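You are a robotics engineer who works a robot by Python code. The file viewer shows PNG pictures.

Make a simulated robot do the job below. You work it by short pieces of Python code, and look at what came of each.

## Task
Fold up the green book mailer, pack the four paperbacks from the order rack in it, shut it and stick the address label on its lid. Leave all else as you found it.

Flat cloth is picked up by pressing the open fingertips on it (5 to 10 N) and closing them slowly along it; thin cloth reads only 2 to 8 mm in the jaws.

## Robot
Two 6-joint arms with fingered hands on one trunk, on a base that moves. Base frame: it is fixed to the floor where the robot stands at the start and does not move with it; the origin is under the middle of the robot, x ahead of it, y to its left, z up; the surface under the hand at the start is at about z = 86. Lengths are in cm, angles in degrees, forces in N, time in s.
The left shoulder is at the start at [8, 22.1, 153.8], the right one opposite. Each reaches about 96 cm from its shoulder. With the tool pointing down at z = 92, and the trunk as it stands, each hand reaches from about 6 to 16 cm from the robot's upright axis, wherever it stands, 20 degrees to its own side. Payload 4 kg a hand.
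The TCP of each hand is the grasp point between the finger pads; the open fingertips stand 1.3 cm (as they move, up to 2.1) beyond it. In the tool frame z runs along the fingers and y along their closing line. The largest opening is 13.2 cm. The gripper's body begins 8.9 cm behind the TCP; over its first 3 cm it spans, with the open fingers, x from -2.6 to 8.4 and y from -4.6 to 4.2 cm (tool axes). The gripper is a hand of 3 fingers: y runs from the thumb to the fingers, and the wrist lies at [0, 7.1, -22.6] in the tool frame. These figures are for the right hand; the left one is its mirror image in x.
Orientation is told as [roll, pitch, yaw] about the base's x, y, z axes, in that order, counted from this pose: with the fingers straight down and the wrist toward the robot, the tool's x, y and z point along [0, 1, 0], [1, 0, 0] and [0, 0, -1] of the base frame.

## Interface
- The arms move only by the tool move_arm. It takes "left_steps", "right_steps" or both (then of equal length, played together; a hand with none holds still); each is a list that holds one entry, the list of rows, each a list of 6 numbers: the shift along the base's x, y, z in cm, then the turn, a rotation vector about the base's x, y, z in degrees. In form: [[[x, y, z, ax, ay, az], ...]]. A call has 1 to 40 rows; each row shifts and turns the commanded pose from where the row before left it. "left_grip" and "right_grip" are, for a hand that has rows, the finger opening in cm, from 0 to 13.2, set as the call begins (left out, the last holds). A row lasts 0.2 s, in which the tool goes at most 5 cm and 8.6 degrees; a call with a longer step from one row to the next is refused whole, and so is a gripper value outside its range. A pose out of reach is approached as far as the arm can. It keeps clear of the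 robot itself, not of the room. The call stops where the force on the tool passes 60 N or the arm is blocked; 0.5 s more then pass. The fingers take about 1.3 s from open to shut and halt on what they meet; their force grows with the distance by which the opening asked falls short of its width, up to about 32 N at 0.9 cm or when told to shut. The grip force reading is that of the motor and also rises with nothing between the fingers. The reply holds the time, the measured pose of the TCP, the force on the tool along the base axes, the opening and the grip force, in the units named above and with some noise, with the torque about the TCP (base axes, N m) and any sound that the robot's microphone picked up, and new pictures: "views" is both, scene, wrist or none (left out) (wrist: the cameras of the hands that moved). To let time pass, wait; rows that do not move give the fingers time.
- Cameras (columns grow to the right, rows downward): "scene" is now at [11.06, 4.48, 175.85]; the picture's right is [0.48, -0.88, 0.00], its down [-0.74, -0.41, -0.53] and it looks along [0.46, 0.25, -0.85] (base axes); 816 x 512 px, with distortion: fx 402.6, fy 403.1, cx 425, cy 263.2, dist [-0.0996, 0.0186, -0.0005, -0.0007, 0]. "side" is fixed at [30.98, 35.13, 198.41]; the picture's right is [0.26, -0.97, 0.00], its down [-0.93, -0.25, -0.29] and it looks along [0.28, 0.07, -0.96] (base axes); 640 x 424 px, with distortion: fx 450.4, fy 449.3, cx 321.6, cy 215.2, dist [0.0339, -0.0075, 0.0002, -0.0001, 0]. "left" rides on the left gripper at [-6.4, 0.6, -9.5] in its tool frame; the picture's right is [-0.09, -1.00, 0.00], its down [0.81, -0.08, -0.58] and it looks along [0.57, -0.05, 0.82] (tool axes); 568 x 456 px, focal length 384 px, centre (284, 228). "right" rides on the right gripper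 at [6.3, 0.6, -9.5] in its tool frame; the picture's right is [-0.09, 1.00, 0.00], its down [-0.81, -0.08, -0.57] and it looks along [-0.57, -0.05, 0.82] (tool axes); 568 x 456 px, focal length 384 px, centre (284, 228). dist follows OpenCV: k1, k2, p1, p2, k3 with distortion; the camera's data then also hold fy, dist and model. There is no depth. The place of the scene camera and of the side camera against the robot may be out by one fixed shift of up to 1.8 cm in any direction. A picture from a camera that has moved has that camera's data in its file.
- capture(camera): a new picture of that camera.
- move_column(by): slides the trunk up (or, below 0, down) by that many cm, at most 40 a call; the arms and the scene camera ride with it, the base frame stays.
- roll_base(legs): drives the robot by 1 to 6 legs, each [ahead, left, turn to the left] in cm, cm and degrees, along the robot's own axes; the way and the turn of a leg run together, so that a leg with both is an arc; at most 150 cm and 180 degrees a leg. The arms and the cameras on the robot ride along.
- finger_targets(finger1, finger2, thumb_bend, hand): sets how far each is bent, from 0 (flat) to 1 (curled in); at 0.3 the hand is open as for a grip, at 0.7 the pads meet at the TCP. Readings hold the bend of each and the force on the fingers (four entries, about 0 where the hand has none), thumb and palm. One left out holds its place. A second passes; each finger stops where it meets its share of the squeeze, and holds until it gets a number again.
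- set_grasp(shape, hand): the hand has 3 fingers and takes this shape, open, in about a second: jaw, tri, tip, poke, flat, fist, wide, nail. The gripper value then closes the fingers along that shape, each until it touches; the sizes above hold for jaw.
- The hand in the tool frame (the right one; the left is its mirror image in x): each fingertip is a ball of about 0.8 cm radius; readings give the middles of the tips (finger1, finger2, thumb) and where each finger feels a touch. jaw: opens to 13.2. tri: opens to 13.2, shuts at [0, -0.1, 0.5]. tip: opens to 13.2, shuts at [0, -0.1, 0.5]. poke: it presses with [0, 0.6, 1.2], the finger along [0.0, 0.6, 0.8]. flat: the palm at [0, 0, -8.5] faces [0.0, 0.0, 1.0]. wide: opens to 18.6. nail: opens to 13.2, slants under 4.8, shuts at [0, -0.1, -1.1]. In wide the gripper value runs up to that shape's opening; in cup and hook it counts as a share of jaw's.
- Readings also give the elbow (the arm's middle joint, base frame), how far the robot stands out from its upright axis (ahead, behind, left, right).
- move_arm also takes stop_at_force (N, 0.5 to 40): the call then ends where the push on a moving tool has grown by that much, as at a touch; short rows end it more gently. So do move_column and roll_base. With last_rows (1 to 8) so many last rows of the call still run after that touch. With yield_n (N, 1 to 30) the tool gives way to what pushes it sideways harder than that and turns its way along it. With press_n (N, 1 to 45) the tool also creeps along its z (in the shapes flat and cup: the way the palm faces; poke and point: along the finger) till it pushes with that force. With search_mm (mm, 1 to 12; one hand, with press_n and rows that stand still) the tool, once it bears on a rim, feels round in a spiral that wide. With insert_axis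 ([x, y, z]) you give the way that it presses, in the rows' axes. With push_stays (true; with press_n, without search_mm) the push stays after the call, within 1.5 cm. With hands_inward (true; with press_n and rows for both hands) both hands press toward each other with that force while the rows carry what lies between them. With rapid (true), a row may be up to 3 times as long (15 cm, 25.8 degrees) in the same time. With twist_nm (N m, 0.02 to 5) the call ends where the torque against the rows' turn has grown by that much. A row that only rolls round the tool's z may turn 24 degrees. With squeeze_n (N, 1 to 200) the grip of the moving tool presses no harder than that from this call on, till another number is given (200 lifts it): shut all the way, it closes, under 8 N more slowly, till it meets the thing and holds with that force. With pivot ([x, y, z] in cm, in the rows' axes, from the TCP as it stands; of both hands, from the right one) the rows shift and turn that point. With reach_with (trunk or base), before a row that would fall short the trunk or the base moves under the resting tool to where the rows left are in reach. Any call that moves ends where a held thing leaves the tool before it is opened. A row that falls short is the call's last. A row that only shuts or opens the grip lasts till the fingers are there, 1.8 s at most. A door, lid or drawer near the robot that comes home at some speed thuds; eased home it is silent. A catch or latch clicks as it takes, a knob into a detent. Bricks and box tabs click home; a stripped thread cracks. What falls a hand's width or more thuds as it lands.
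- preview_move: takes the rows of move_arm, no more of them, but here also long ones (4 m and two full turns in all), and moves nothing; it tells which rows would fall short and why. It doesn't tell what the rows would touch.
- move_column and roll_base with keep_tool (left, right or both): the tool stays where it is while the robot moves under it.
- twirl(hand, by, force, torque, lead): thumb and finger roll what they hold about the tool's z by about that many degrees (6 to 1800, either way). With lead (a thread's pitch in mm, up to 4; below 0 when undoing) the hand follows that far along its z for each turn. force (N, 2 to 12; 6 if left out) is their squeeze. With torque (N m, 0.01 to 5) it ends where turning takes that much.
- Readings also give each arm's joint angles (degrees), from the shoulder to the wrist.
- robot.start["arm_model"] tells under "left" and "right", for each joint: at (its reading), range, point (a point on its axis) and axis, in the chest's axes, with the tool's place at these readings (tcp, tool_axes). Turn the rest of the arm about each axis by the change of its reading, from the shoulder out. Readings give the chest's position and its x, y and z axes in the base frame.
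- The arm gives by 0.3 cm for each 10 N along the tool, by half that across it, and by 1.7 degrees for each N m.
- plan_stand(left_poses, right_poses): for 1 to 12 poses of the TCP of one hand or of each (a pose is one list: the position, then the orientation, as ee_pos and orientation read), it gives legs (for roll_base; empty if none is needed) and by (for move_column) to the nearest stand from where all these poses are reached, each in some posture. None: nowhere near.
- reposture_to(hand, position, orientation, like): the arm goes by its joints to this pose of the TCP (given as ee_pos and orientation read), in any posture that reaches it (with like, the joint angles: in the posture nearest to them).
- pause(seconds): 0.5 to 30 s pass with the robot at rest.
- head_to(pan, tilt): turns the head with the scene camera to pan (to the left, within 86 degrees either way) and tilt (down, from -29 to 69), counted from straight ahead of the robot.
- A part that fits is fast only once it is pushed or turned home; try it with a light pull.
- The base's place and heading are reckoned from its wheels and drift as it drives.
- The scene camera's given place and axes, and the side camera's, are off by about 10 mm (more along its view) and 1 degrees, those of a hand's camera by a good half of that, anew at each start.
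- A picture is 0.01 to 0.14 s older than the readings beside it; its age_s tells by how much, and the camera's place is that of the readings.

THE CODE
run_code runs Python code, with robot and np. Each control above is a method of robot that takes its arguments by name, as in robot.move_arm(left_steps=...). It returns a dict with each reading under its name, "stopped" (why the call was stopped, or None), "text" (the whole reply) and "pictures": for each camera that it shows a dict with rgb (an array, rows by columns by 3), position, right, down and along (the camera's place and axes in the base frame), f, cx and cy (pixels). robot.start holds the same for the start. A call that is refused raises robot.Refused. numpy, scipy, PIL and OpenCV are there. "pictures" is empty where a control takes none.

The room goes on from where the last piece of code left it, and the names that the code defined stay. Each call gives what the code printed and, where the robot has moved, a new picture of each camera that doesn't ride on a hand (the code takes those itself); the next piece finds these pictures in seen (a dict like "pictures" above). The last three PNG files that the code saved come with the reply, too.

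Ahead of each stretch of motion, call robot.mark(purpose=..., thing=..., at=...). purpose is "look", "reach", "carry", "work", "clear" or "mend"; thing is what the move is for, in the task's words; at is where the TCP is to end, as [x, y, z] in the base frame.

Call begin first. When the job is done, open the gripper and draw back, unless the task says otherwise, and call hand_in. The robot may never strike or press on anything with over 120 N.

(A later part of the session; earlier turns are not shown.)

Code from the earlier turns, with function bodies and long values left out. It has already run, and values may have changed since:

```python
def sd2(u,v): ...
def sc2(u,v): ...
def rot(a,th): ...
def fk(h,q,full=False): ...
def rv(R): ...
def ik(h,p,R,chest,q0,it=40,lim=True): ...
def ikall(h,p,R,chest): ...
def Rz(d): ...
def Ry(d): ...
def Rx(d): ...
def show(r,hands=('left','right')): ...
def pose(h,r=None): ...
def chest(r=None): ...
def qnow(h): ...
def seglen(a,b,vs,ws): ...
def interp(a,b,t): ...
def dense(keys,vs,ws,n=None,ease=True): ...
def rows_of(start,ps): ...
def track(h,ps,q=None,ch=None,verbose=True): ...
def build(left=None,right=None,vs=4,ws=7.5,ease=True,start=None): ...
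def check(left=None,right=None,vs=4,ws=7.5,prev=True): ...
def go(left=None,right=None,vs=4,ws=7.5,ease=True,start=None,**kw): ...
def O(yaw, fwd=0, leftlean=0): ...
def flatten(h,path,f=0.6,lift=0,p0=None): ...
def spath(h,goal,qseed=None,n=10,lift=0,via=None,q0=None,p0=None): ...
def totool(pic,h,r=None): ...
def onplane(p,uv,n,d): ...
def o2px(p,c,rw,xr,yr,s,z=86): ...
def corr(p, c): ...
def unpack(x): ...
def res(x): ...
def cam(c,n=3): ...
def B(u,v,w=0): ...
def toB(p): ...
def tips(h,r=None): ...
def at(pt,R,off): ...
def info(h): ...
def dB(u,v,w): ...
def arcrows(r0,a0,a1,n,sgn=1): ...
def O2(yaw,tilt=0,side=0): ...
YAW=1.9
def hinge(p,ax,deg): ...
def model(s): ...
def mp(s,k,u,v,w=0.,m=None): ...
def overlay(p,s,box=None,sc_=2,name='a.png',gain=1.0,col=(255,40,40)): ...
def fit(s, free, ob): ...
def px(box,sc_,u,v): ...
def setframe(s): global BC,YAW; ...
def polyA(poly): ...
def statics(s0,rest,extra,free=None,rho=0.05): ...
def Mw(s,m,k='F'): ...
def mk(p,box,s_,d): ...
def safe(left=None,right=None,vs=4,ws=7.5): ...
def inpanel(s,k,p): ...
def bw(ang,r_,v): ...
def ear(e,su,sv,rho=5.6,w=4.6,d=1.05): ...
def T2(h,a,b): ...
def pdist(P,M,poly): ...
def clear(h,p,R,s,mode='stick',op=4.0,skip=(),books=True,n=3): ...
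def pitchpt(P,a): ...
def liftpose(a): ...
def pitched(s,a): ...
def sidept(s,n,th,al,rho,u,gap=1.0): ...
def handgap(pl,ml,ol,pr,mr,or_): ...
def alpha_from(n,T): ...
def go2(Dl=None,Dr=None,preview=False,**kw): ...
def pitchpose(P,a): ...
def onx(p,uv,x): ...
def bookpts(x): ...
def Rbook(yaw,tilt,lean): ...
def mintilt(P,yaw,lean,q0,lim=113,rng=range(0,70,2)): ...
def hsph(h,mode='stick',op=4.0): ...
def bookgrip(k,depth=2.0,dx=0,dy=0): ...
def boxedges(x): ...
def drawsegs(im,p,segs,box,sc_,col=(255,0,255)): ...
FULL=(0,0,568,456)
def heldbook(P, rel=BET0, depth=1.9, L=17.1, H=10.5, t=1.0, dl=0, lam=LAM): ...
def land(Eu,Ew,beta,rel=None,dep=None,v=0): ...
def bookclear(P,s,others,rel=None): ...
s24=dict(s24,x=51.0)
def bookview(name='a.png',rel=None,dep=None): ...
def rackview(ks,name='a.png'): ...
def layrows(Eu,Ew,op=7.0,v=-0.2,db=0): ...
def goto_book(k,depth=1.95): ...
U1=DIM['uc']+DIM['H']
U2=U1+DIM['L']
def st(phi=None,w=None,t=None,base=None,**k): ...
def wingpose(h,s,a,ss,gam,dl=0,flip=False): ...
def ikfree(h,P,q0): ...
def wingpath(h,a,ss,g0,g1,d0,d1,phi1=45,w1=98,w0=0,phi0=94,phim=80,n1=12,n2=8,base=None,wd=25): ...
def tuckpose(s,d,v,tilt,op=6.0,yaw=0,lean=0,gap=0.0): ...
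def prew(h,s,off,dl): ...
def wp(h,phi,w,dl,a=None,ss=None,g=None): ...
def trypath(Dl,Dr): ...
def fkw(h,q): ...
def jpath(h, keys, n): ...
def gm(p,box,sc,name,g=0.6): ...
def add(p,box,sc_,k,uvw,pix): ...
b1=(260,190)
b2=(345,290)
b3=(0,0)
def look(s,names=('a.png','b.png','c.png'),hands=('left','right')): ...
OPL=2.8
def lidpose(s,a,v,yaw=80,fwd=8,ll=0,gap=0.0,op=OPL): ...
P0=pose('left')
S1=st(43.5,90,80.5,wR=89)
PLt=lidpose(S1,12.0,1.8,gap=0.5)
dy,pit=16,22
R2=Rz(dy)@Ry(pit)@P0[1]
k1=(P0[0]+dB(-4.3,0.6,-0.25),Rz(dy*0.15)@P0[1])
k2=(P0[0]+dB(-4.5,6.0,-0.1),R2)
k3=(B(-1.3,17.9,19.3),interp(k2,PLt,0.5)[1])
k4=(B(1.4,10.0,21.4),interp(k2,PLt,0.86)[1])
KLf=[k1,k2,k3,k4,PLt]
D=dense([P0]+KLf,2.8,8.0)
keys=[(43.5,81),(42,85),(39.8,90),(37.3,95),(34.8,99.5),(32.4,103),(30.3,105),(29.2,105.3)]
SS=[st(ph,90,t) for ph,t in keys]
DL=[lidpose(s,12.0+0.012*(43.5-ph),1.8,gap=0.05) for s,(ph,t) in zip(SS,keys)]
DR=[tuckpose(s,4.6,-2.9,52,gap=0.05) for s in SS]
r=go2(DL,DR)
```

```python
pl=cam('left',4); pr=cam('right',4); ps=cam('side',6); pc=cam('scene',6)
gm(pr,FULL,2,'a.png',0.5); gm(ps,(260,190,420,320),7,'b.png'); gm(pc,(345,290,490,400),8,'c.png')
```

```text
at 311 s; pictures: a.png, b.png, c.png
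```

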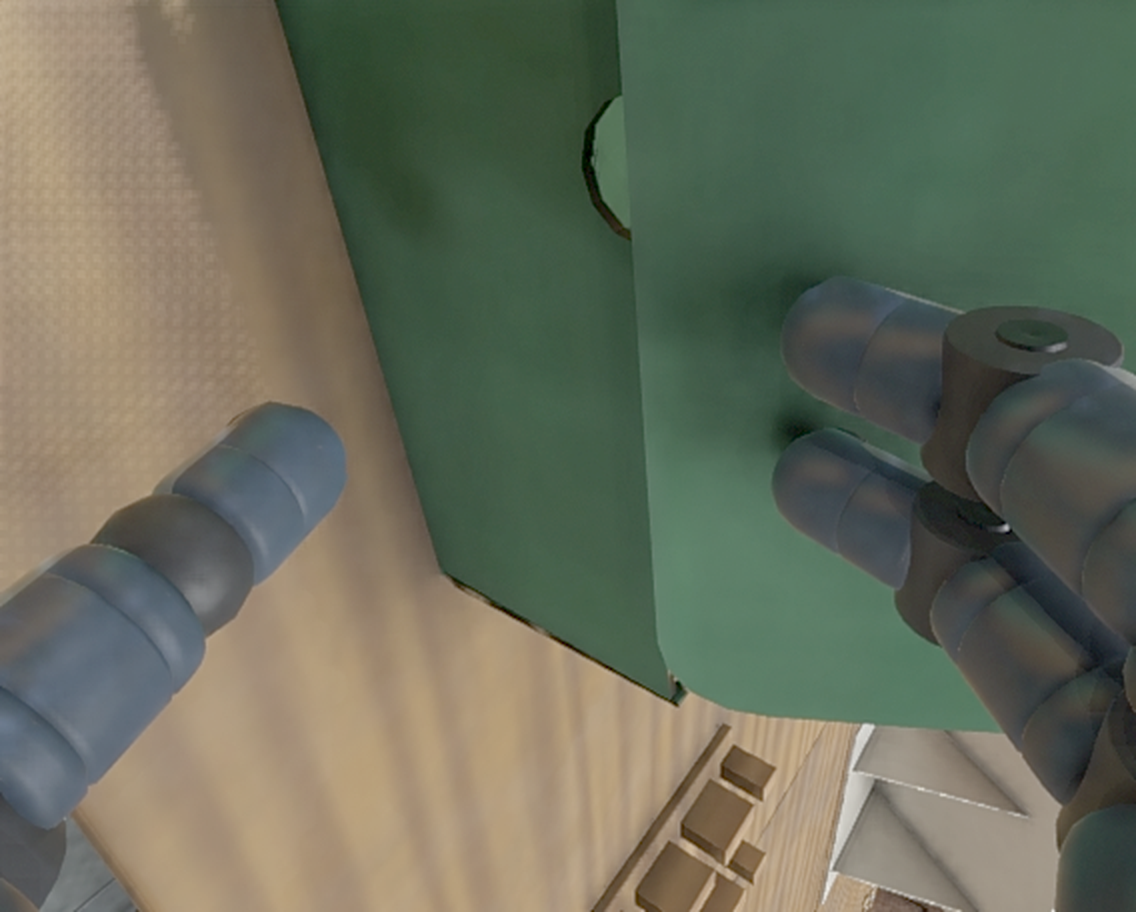

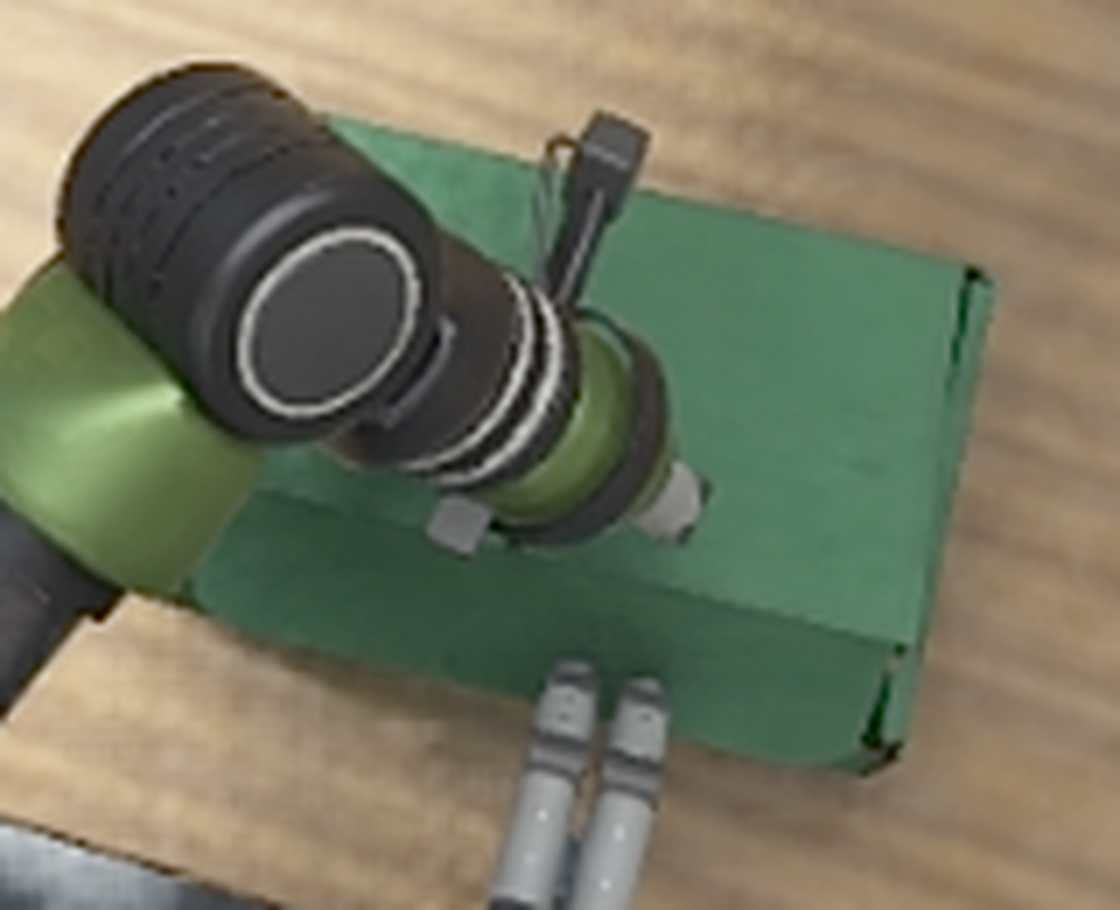

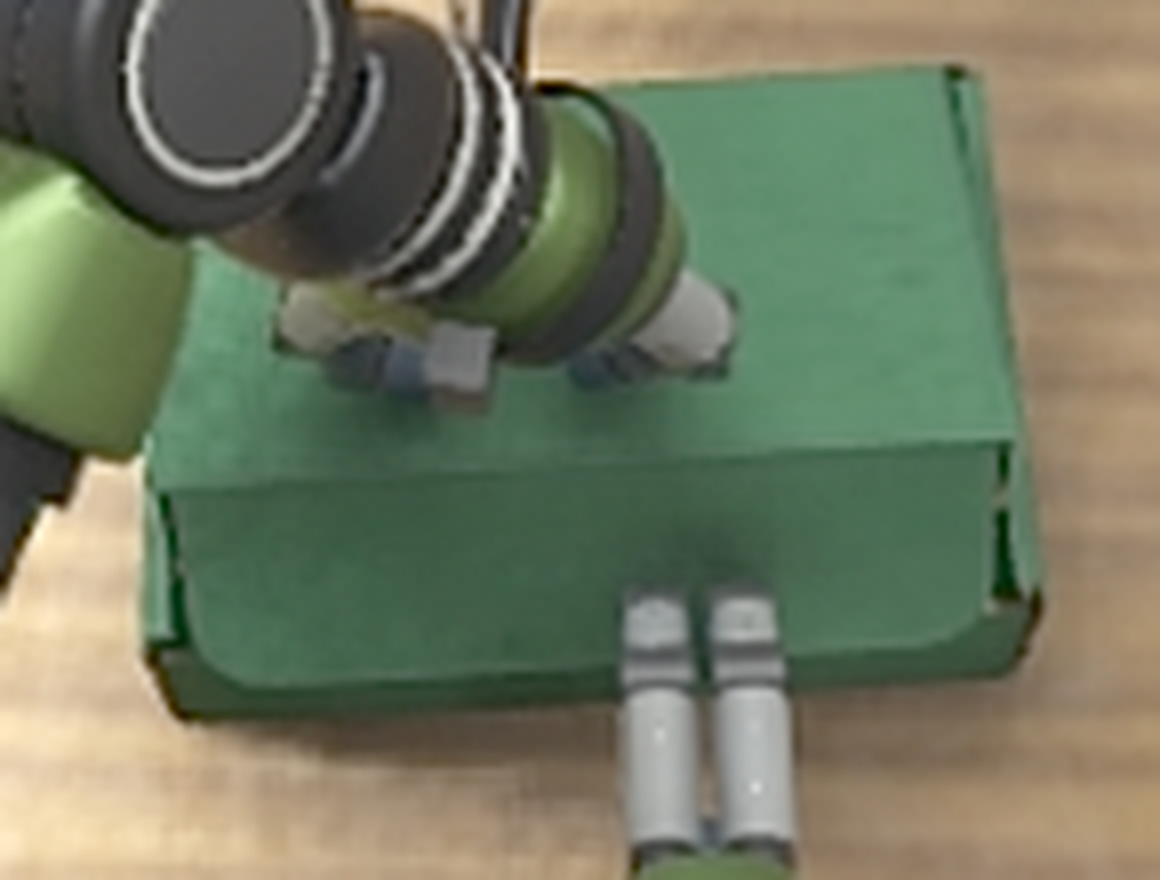

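```python
ob=[]
add(ps,b1,7,'lid',(U1,-11.55,-0.3),(962,262)); add(ps,b1,7,'lid',(U2,-11.6,-0.3),(908,650))
add(ps,b1,7,'oR',(-8.1,-20.75,-0.3),(900,752)); add(ps,b1,7,'oR',(8.1,-20.75,-0.3),(993,280))
add(pc,b2,8,'lid',(U2,11.6,-0.3),(148,490)); add(pc,b2,8,'lid',(U2,-11.6,-0.3),(1014,440))
add(pc,b2,8,'lid',(U1,-11.55,-0.3),(945,64))
add(pc,b2,8,'oL',(-8.1,20.75,-0.3),(145,652)); add(pc,b2,8,'oR',(-8.1,-20.75,-0.3),(1042,595))
add(pc,b2,8,'F',(-8.15,12.4,-0.3),(182,722)); add(pc,b2,8,'F',(-8.15,-12.4,-0.3),(1015,674))
add(pr,b3,2,'oR',(-8.1,-20.75,-0.3),(678,706)); add(pr,b3,2,'F',(-8.15,-12.3,-0.3),(441,572))
add(pr,b3,2,'tuck',(U2+7.5,-9.0,-0.3),(658,642))
add(pc,b2,8,'tuck',(U2+7.5,8.9,-0.3),(255,688)); add(pc,b2,8,'tuck',(U2+7.5,-8.9,-0.3),(915,648))
s26=fit(st(29,90,92,x=52),['x','y','yaw','lid','tuck','B','F'],ob)
print('phi',180-s26['B']-s26['lid'])
setframe(s26)
print('tip',toB(mp(s26,'tuck',U2+7.5,0,-0.3)).round(2),'wall top inner',toB(mp(s26,'F',-16.3,5,0)).round(2))
print('fingers on tuck', [((t-model(s26)['tuck'][0][:3,3])@model(s26)['tuck'][0][:3,:3]-[U2,0,0]).round(2) for t in tips('right')[:2]])
print('left on lid', [((t-model(s26)['lid'][0][:3,3])@model(s26)['lid'][0][:3,:3]-[U1,0,0]).round(2) for t in tips('left')])
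look(s26)
```

```text
{'x': 51.93, 'y': 34.22, 'yaw': 0.85, 'lid': 66.85, 'tuck': 88.69, 'B': 87.03, 'F': 158.24} res [0.3 0.9 1.  0.5 0.1 0.9 0.2 1.6 0.1 0.8 1.  0.7 0.1 0.8 0.5 0.2 0.5 0.9 0.8 1.5 0.9 1.6 0.6 1.5 0.5 0.6 0.3 0.  2.6 0.3 0.2 0.1]
phi 26.120000000000005
tip [-9.29 -0.    8.4 ] wall top inner [-0.53  5.    2.73]
fingers on tuck [array([ 4.63, -1.72, -1.13]), array([ 4.75, -4.16, -1.2 ])]
left on lid [array([11.53,  3.66, -2.77]), array([13.48,  4.24, -1.5 ]), array([13.33, -0.41, -1.7 ])]
at 311 s; pictures: a.png, b.png, c.png
```

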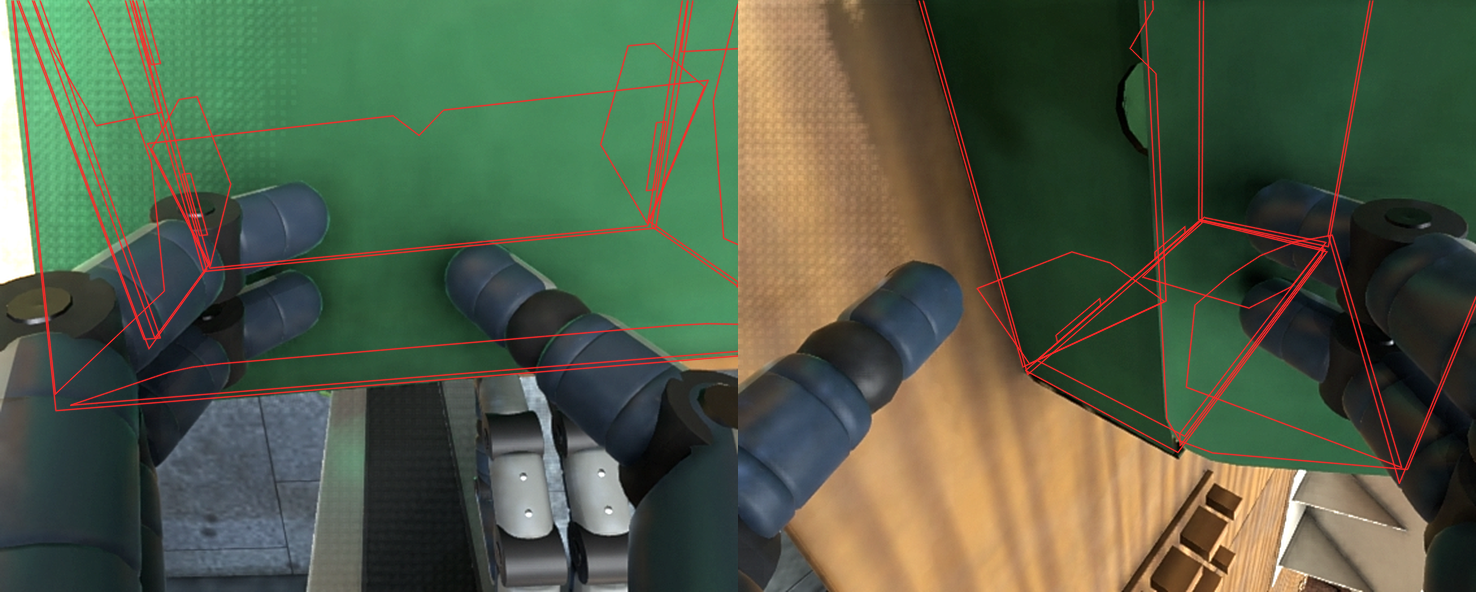

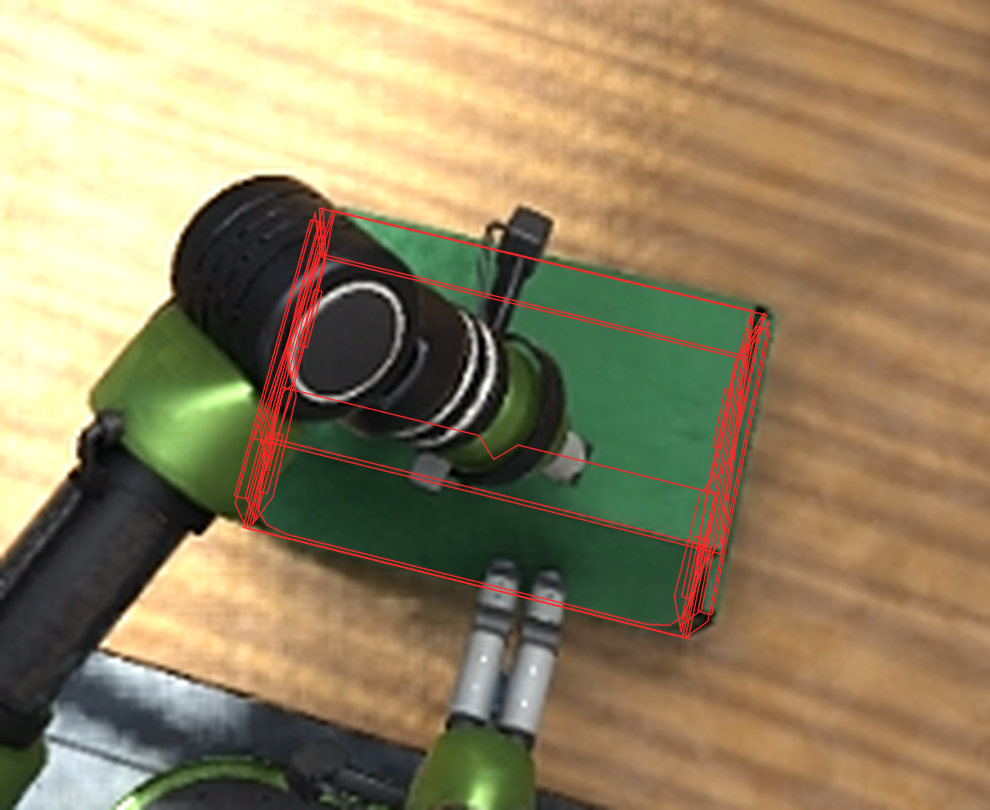

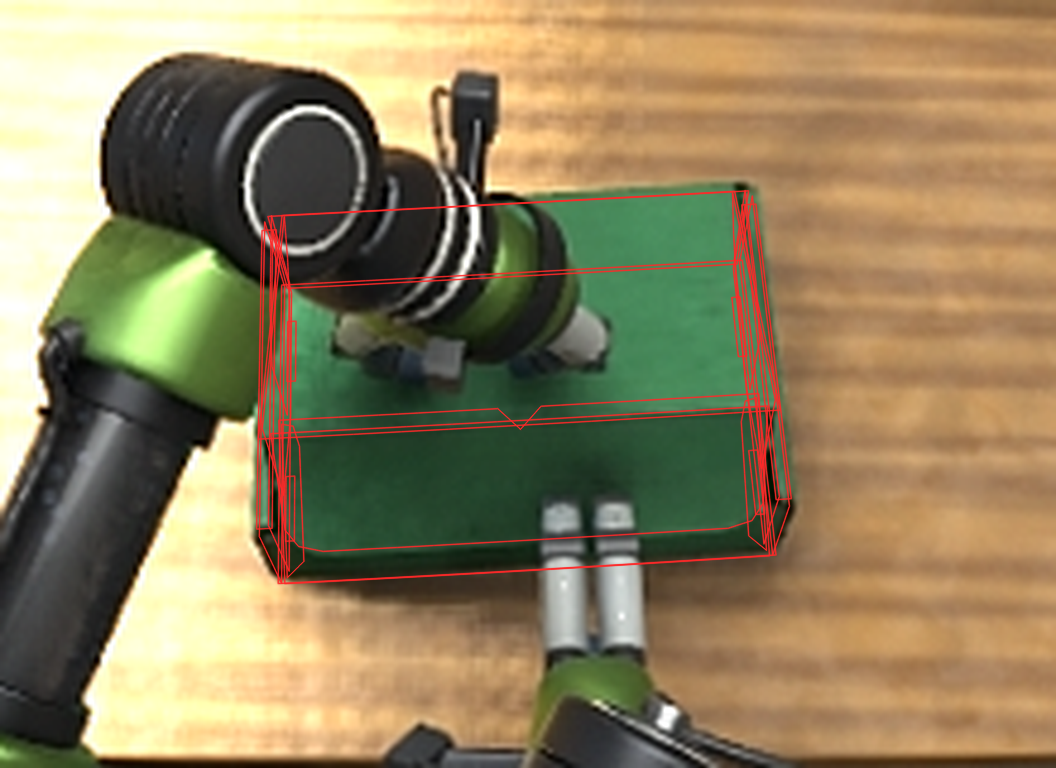

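```python
s26['F']=88.5
s24.update(x=s26['x'],y=s26['y'],yaw=s26['yaw'],B=87,F=88.5); setframe(s24)
S2=st(26.1,90,88.7)
P0=pose('left'); PRh=pose('right')
Rb=O(76,-7,0)
T=np.array([[1.2,OPL/2+0.83,0.48],[-1.2,OPL/2+0.83,0.48],[0,-(OPL/2+0.85),0.42]])
tb=(T@Rb.T)@Rz(YAW); print(tb.round(2))
uo=toB(mp(S2,'B',8.15+6.0,0,-0.3))[0]; print(uo)
PB=(B(uo+0.82-tb[:,0].min(),-2.0,6.5),Rb)
KLf=[(B(5.5,0.0,13.8),interp(P0,PB,0.55)[1]),(B(10.6,-1.5,11.0),interp(P0,PB,0.95)[1]),(PB[0]+dB(0.9,0,0.6),Rb),PB]
D=dense([P0]+KLf,2.8,7)
for P in D: print(toB(P[0]).round(1),clear('left',*P,S2,'jaw',OPL,books=False,n=2))
go2(D,None,preview=True)
robot.mark(purpose='reach',thing="book mailer's back wall",at=PB[0].round(1).tolist())
r=go2(D,None); show(r,('right',)); info('left'); info('right')
look(S2)
```

```text
[[-0.68  2.45 -0.4 ]
 [ 1.63  1.87 -0.68]
 [-0.59 -2.18 -0.35]]
8.613810167670849
[-1.   1.5 15.4] [('lid:fing', 0.7), ('tuck:thumb', 3.1)]
[ 1.6  0.9 14.7] [('lid:fing', 1.3), ('tuck:thumb', 5.4)]
[ 4.2  0.3 14.1] [('lid:fing', 1.9), ('B:fing', 5.4)]
[ 6.7 -0.4 13.1] [('lid:fing', 2.1), ('B:fing', 3.8)]
[ 9.  -1.  11.9] [('lid:fing', 2.0), ('B:thumb', 2.6)]
[10.7 -1.6 10.1] [('lid:fing', 1.3), ('B:fing', 1.3)]
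[11.  -2.   7.4] [('B:fing', 0.8), ('lid:thumb', 0.8)]
[10.1 -2.   6.5] [('B:thumb', -0.3), ('lid:thumb', -0.3)]
left n 8 maxerr 0.01 bad [] min [-21.  -4.  52.  37. -90.  91.] max [-17.  26. 107.  43. -82. 103.] end [-17.  25.  52.  43. -82.  91.] step 11.0
t 313.5 stopped: None | base [8.76, 35.29, -1.8] chest [8.94, 35.23, 158.26]
  left [62.28, 32.26, 92.86] [6.7, 2.0, 77.2] F [4.0, 0.2, 3.8] T [-0.14, 0.1, 0.16] w 2.83 gf 0.1 ff [0.0, 0.0, 0.0, 0.0, 5.0, 0.0] q [-17.7, 25.2, 0.0, 52.9, 42.9, -81.6, 91.5]
  > left joints allow a turn about the tool's z of: [40.0, -70.0]
t 313.5 stopped: None | base [8.76, 35.29, -1.8] chest [8.94, 35.23, 158.26]
  right [40.4, 31.19, 94.9] [0.0, -51.8, -0.4] F [-2.4, 1.0, 1.4] T [0.02, -0.08, 0.06] w 5.98 gf 0.0 ff [3.2, 0.1, 0.0, 0.1, 0.0, 0.0] q [-61.1, -24.2, 0.0, 107.2, -10.4, -77.0, 61.0]
  > left joints allow a turn about the tool's z of: [40.0, -70.0]
  tips(B) [[11.92, -0.31, 5.85], [9.65, 0.34, 6.17], [9.72, -4.31, 6.26]] touch [None, None, [0.83, -3.54, -1.04]]
  tips(B) [[-8.79, -1.7, 11.28], [-8.8, -4.18, 11.23], [-13.7, -2.76, 5.23]] touch [[1.62, 3.9, 1.46], None, None]
at 314 s; pictures: scene, side, a.png, b.png, c.png
```

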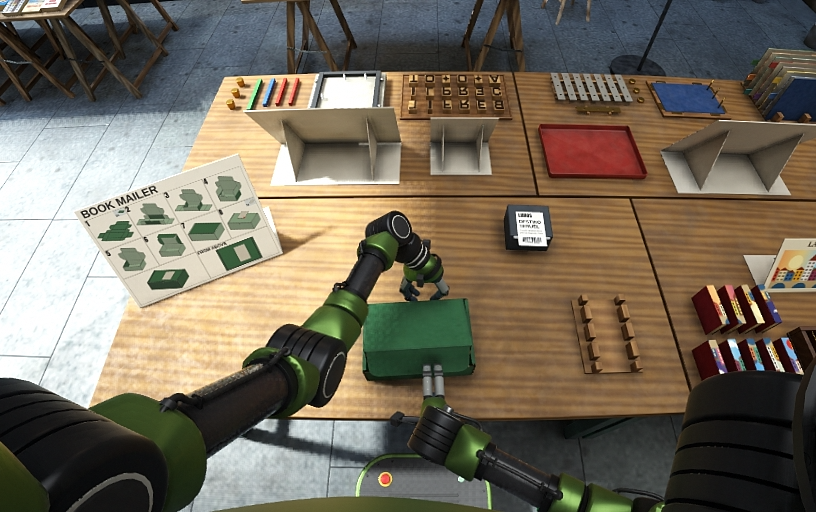

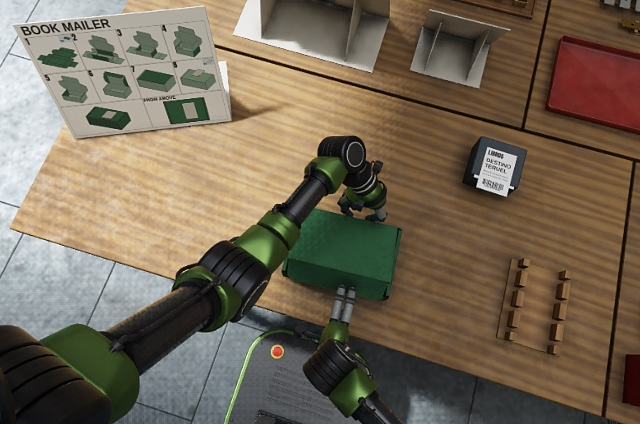

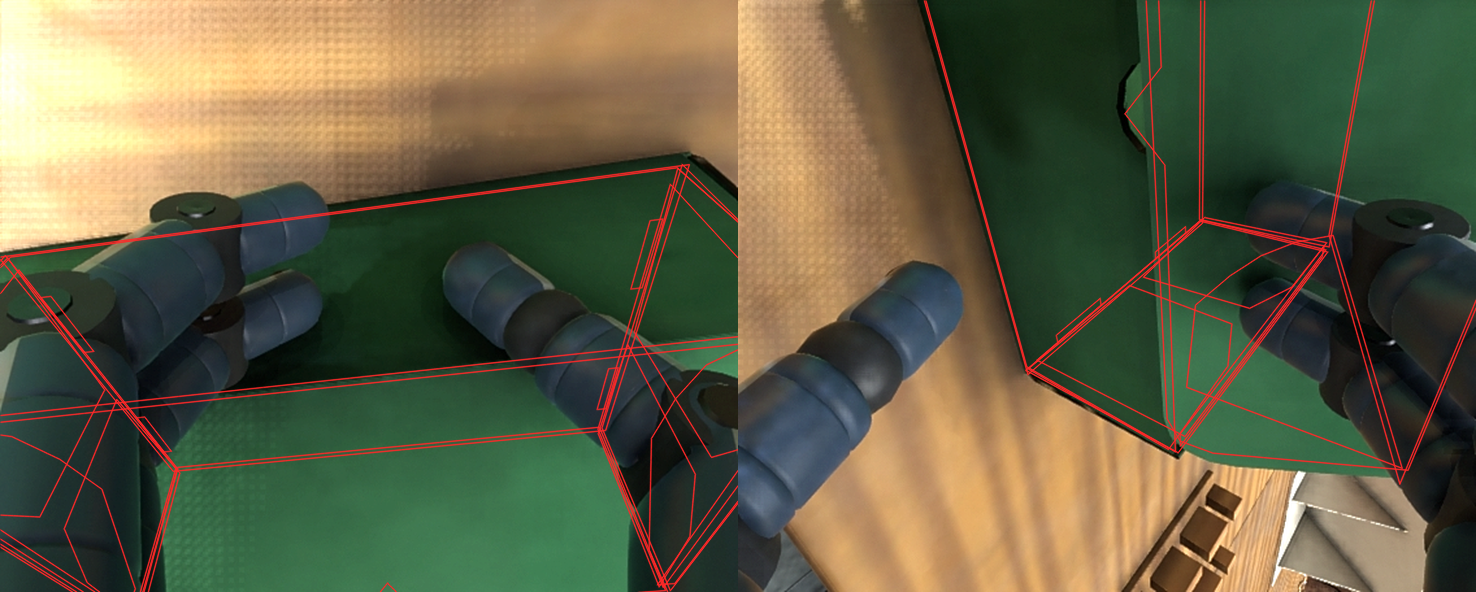

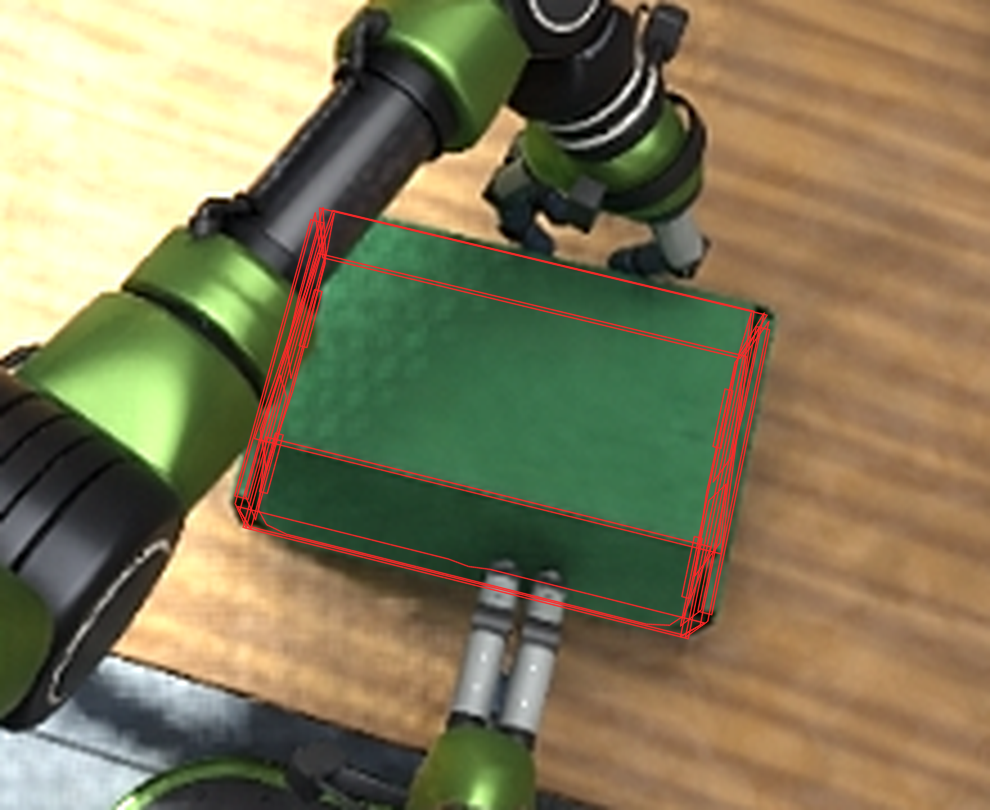

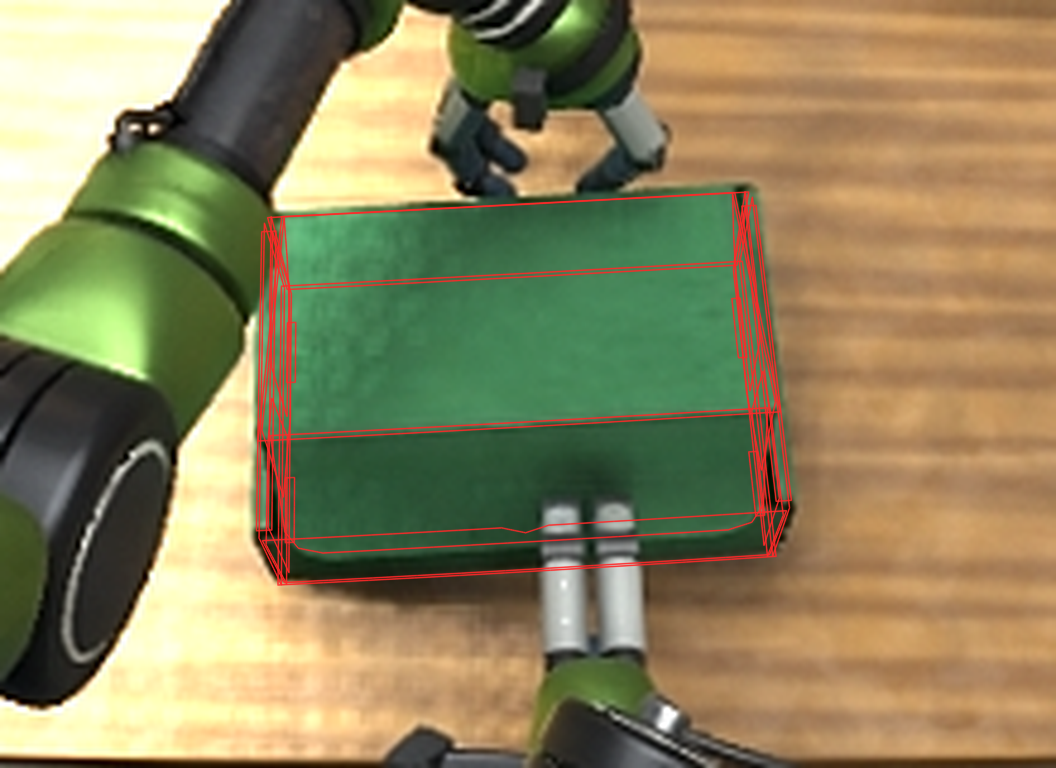

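```python
keys=[(27.5,90.5),(29.2,94),(30.3,98),(30.7,102),(30.5,105),(30.2,106)]
SS=[st(ph,90,t) for ph,t in keys]
DR=[tuckpose(s,4.65-0.15*i/5,-2.9,52,gap=0.0) for i,s in enumerate(SS)]
for s,b in zip(SS,DR): print(toB(mp(s,'tuck',U2+7.5,0,-0.3)).round(2),toB(mp(s,'tuck',U2+7.5,0,0)).round(2),toB(b[0]).round(2))
print(toB(pose('right')[0]).round(2))
go2(None,DR,preview=True)
robot.mark(purpose='work',thing="book mailer's tuck flap",at=DR[-1][0].round(1).tolist())
r=go2(None,DR); show(r,('left',)); info('left'); info('right')
look(SS[-1])
```

```text
[-9.07 -0.    8.72] [-8.8  -0.    8.58] [-11.22  -2.9    8.9 ]
[-8.63 -0.    9.02] [-8.36 -0.    8.9 ] [-10.87  -2.9    9.25]
[-8.14  0.    9.13] [-7.86  0.    9.01] [-10.51  -2.9    9.4 ]
[-7.64  0.    9.05] [-7.36  0.    8.95] [-10.19  -2.9    9.37]
[-7.27  0.    8.87] [-6.98  0.    8.79] [-9.99 -2.9   9.22]
[-7.15  0.    8.75] [-6.86  0.    8.68] [-9.93 -2.9   9.13]
[-11.57  -2.86   8.6 ]
right n 6 maxerr 0.01 bad [] min [-60. -24. 107. -10. -78.  56.] max [-57. -23. 108. -10. -77.  58.] end [-57. -23. 107. -10. -77.  56.] step 1.0
t 315.3 stopped: None | base [8.76, 35.29, -1.8] chest [8.96, 35.21, 158.24]
  right [42.19, 31.21, 95.59] [0.1, -52.0, 0.6] F [-2.8, -0.6, 1.7] T [0.06, -0.1, 0.05] w 6.02 gf 0.1 ff [4.0, 0.0, 0.0, 0.0, 0.0, 0.0] q [-57.3, -23.5, 0.0, 107.7, -9.9, -77.3, 56.0]
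  > right joints allow a turn about the tool's z of: [80.0, -250.0]
t 315.3 stopped: None | base [8.76, 35.29, -1.8] chest [8.96, 35.21, 158.24]
  left [62.49, 32.23, 92.81] [6.6, 1.9, 77.2] F [4.7, 0.7, 2.5] T [-0.1, 0.1, 0.17] w 2.91 gf 0.0 ff [0.0, 0.0, 0.0, 0.0, 5.0, 0.0] q [-17.6, 25.2, 0.0, 52.9, 43.0, -81.4, 91.4]
  > right joints allow a turn about the tool's z of: [80.0, -250.0]
  tips(B) [[12.13, -0.35, 5.8], [9.86, 0.31, 6.13], [9.93, -4.34, 6.21]] touch [None, None, [0.83, -3.49, -1.16]]
  tips(B) [[-7.03, -1.66, 11.98], [-7.0, -4.14, 11.93], [-11.9, -2.81, 5.92]] touch [[1.35, 3.86, 1.42], None, None]
at 315 s; pictures: scene, side, a.png, b.png, c.png
```

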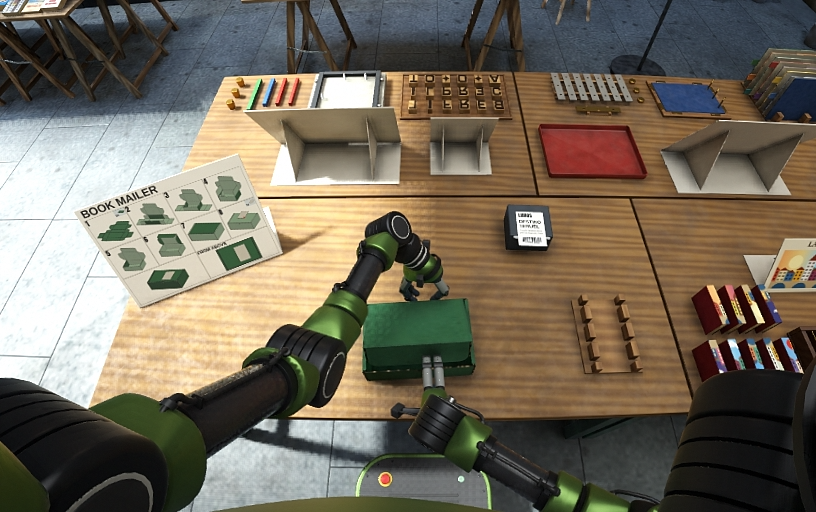

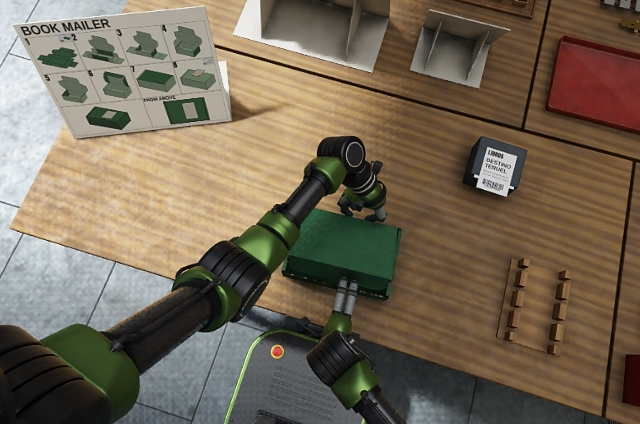

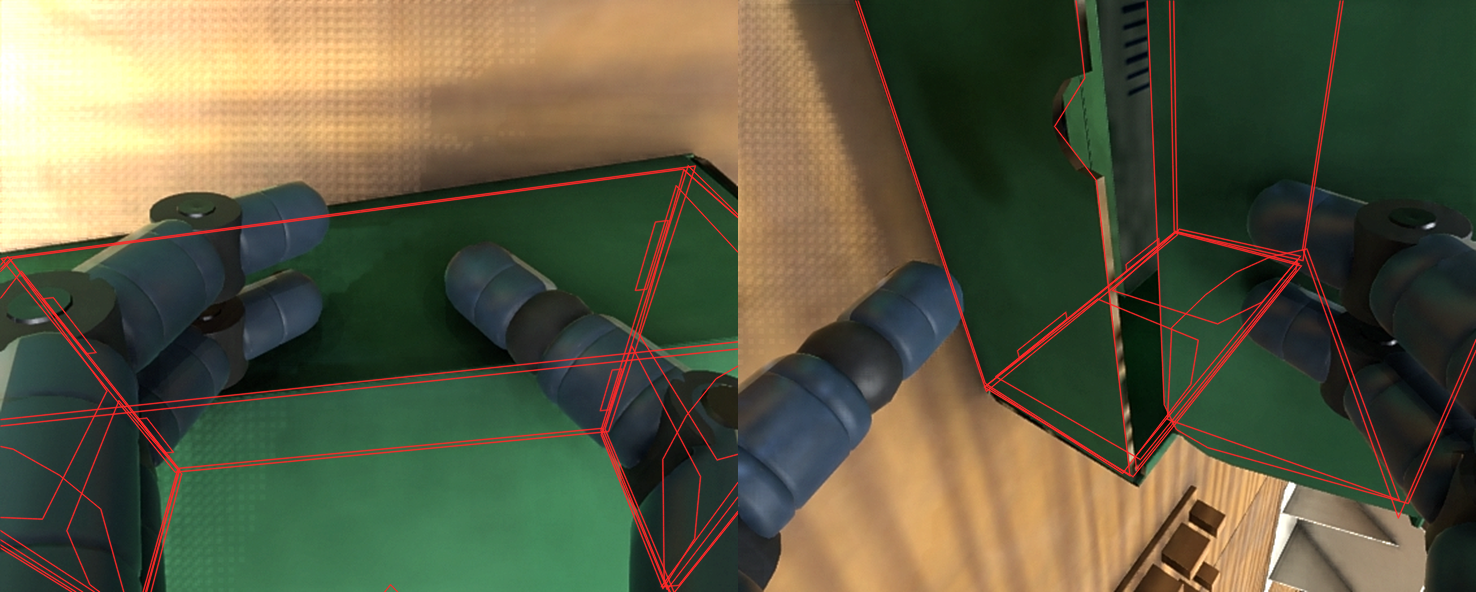

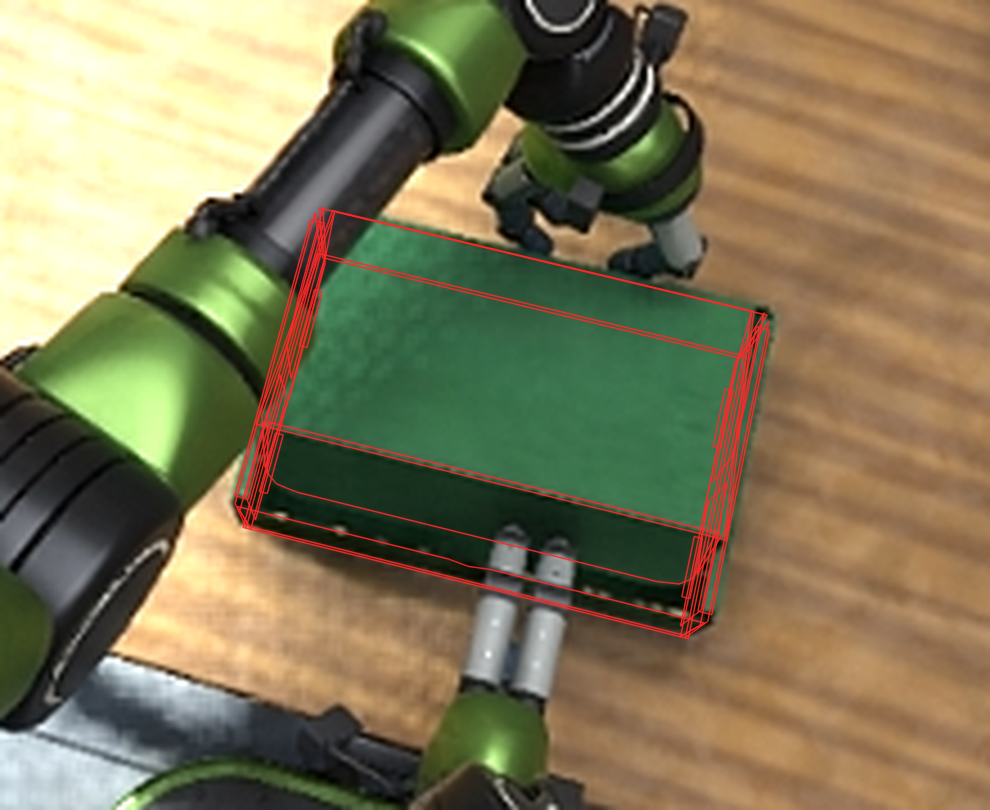

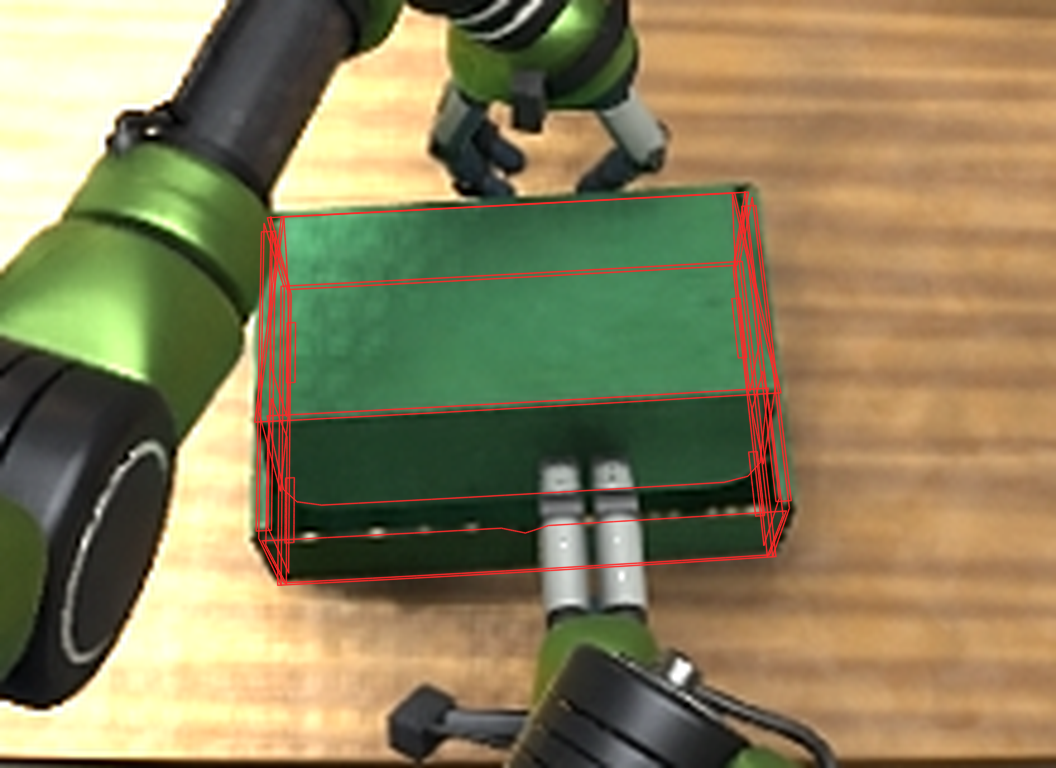

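```python
keys=[(29,106),(27,106),(25,105.5),(23,104.7),(21.3,103.8),(20.5,103.3)]
SS=[st(ph,90,t) for ph,t in keys]
DR=[tuckpose(s,4.5,-2.9,52,gap=-0.05) for i,s in enumerate(SS)]
for s,b in zip(SS,DR): print(toB(mp(s,'tuck',U2+7.5,0,-0.3)).round(2),toB(b[0]).round(2),clear('right',*b,s,'jaw',6,skip=('tuck',),books=False,n=3))
go2(None,DR,preview=True)
robot.mark(purpose='work',thing="book mailer's tuck flap",at=DR[-1][0].round(1).tolist())
r=go2(None,DR); show(r,('left',)); info('left'); info('right')
look(SS[-1])
```

```text
[-7.16 -0.    8.42] [-9.96 -2.9   8.79] [('lid:fing', 2.1), ('F:thumb', 2.7), ('table:thumb', 4.9)]
[-7.17 -0.    7.87] [-10.07  -2.9    8.24] [('lid:fing', 2.0), ('F:fing', 2.2), ('table:thumb', 4.4)]
[-7.22 -0.    7.34] [-10.2  -2.9   7.7] [('F:fing', 1.7), ('lid:fing', 2.0), ('table:thumb', 3.9)]
[-7.29  0.    6.8 ] [-10.34  -2.9    7.16] [('F:fing', 1.1), ('lid:fing', 1.9), ('table:thumb', 3.3)]
[-7.37 -0.    6.35] [-10.45  -2.9    6.7 ] [('F:fing', 0.7), ('lid:fing', 1.9), ('table:thumb', 2.9)]
[-7.41  0.    6.14] [-10.51  -2.9    6.48] [('F:fing', 0.4), ('lid:fing', 1.9), ('table:thumb', 2.6)]
right n 6 maxerr 0.00 bad [] min [-58. -23. 102. -10. -77.  56.] max [-57. -23. 106. -10. -73.  58.] end [-58. -23. 102. -10. -73.  58.] step 1.0
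t 317.0 stopped: None | base [8.76, 35.29, -1.8] chest [8.99, 35.21, 158.24]
  right [41.41, 31.1, 92.66] [0.1, -52.0, 0.6] F [-1.9, -0.5, -0.1] T [0.03, -0.05, 0.03] w 6.01 gf 0.1 ff [1.6, 0.3, 0.0, 0.0, 0.1, 0.0] q [-58.7, -23.1, 0.0, 102.3, -10.4, -72.6, 58.3]
  > right joints allow a turn about the tool's z of: [80.0, -260.0]
t 317.0 stopped: None | base [8.76, 35.29, -1.8] chest [8.99, 35.21, 158.24]
  left [62.28, 32.3, 92.81] [6.7, 1.9, 77.1] F [3.1, 0.8, 1.9] T [-0.03, 0.06, 0.1] w 2.75 gf 0.0 ff [0.0, 0.0, 0.0, 0.0, 3.3, 0.0] q [-17.7, 25.1, 0.0, 53.0, 42.9, -81.5, 91.5]
  > right joints allow a turn about the tool's z of: [80.0, -260.0]
  tips(B) [[11.93, -0.28, 5.8], [9.65, 0.38, 6.13], [9.72, -4.26, 6.21]] touch [None, None, [0.91, -3.46, -1.19]]
  tips(B) [[-7.81, -1.75, 9.05], [-7.78, -4.23, 9.0], [-12.68, -2.9, 2.99]] touch [[1.39, 3.85, 1.52], None, None]
at 317 s; pictures: scene, side, a.png, b.png, c.png
```

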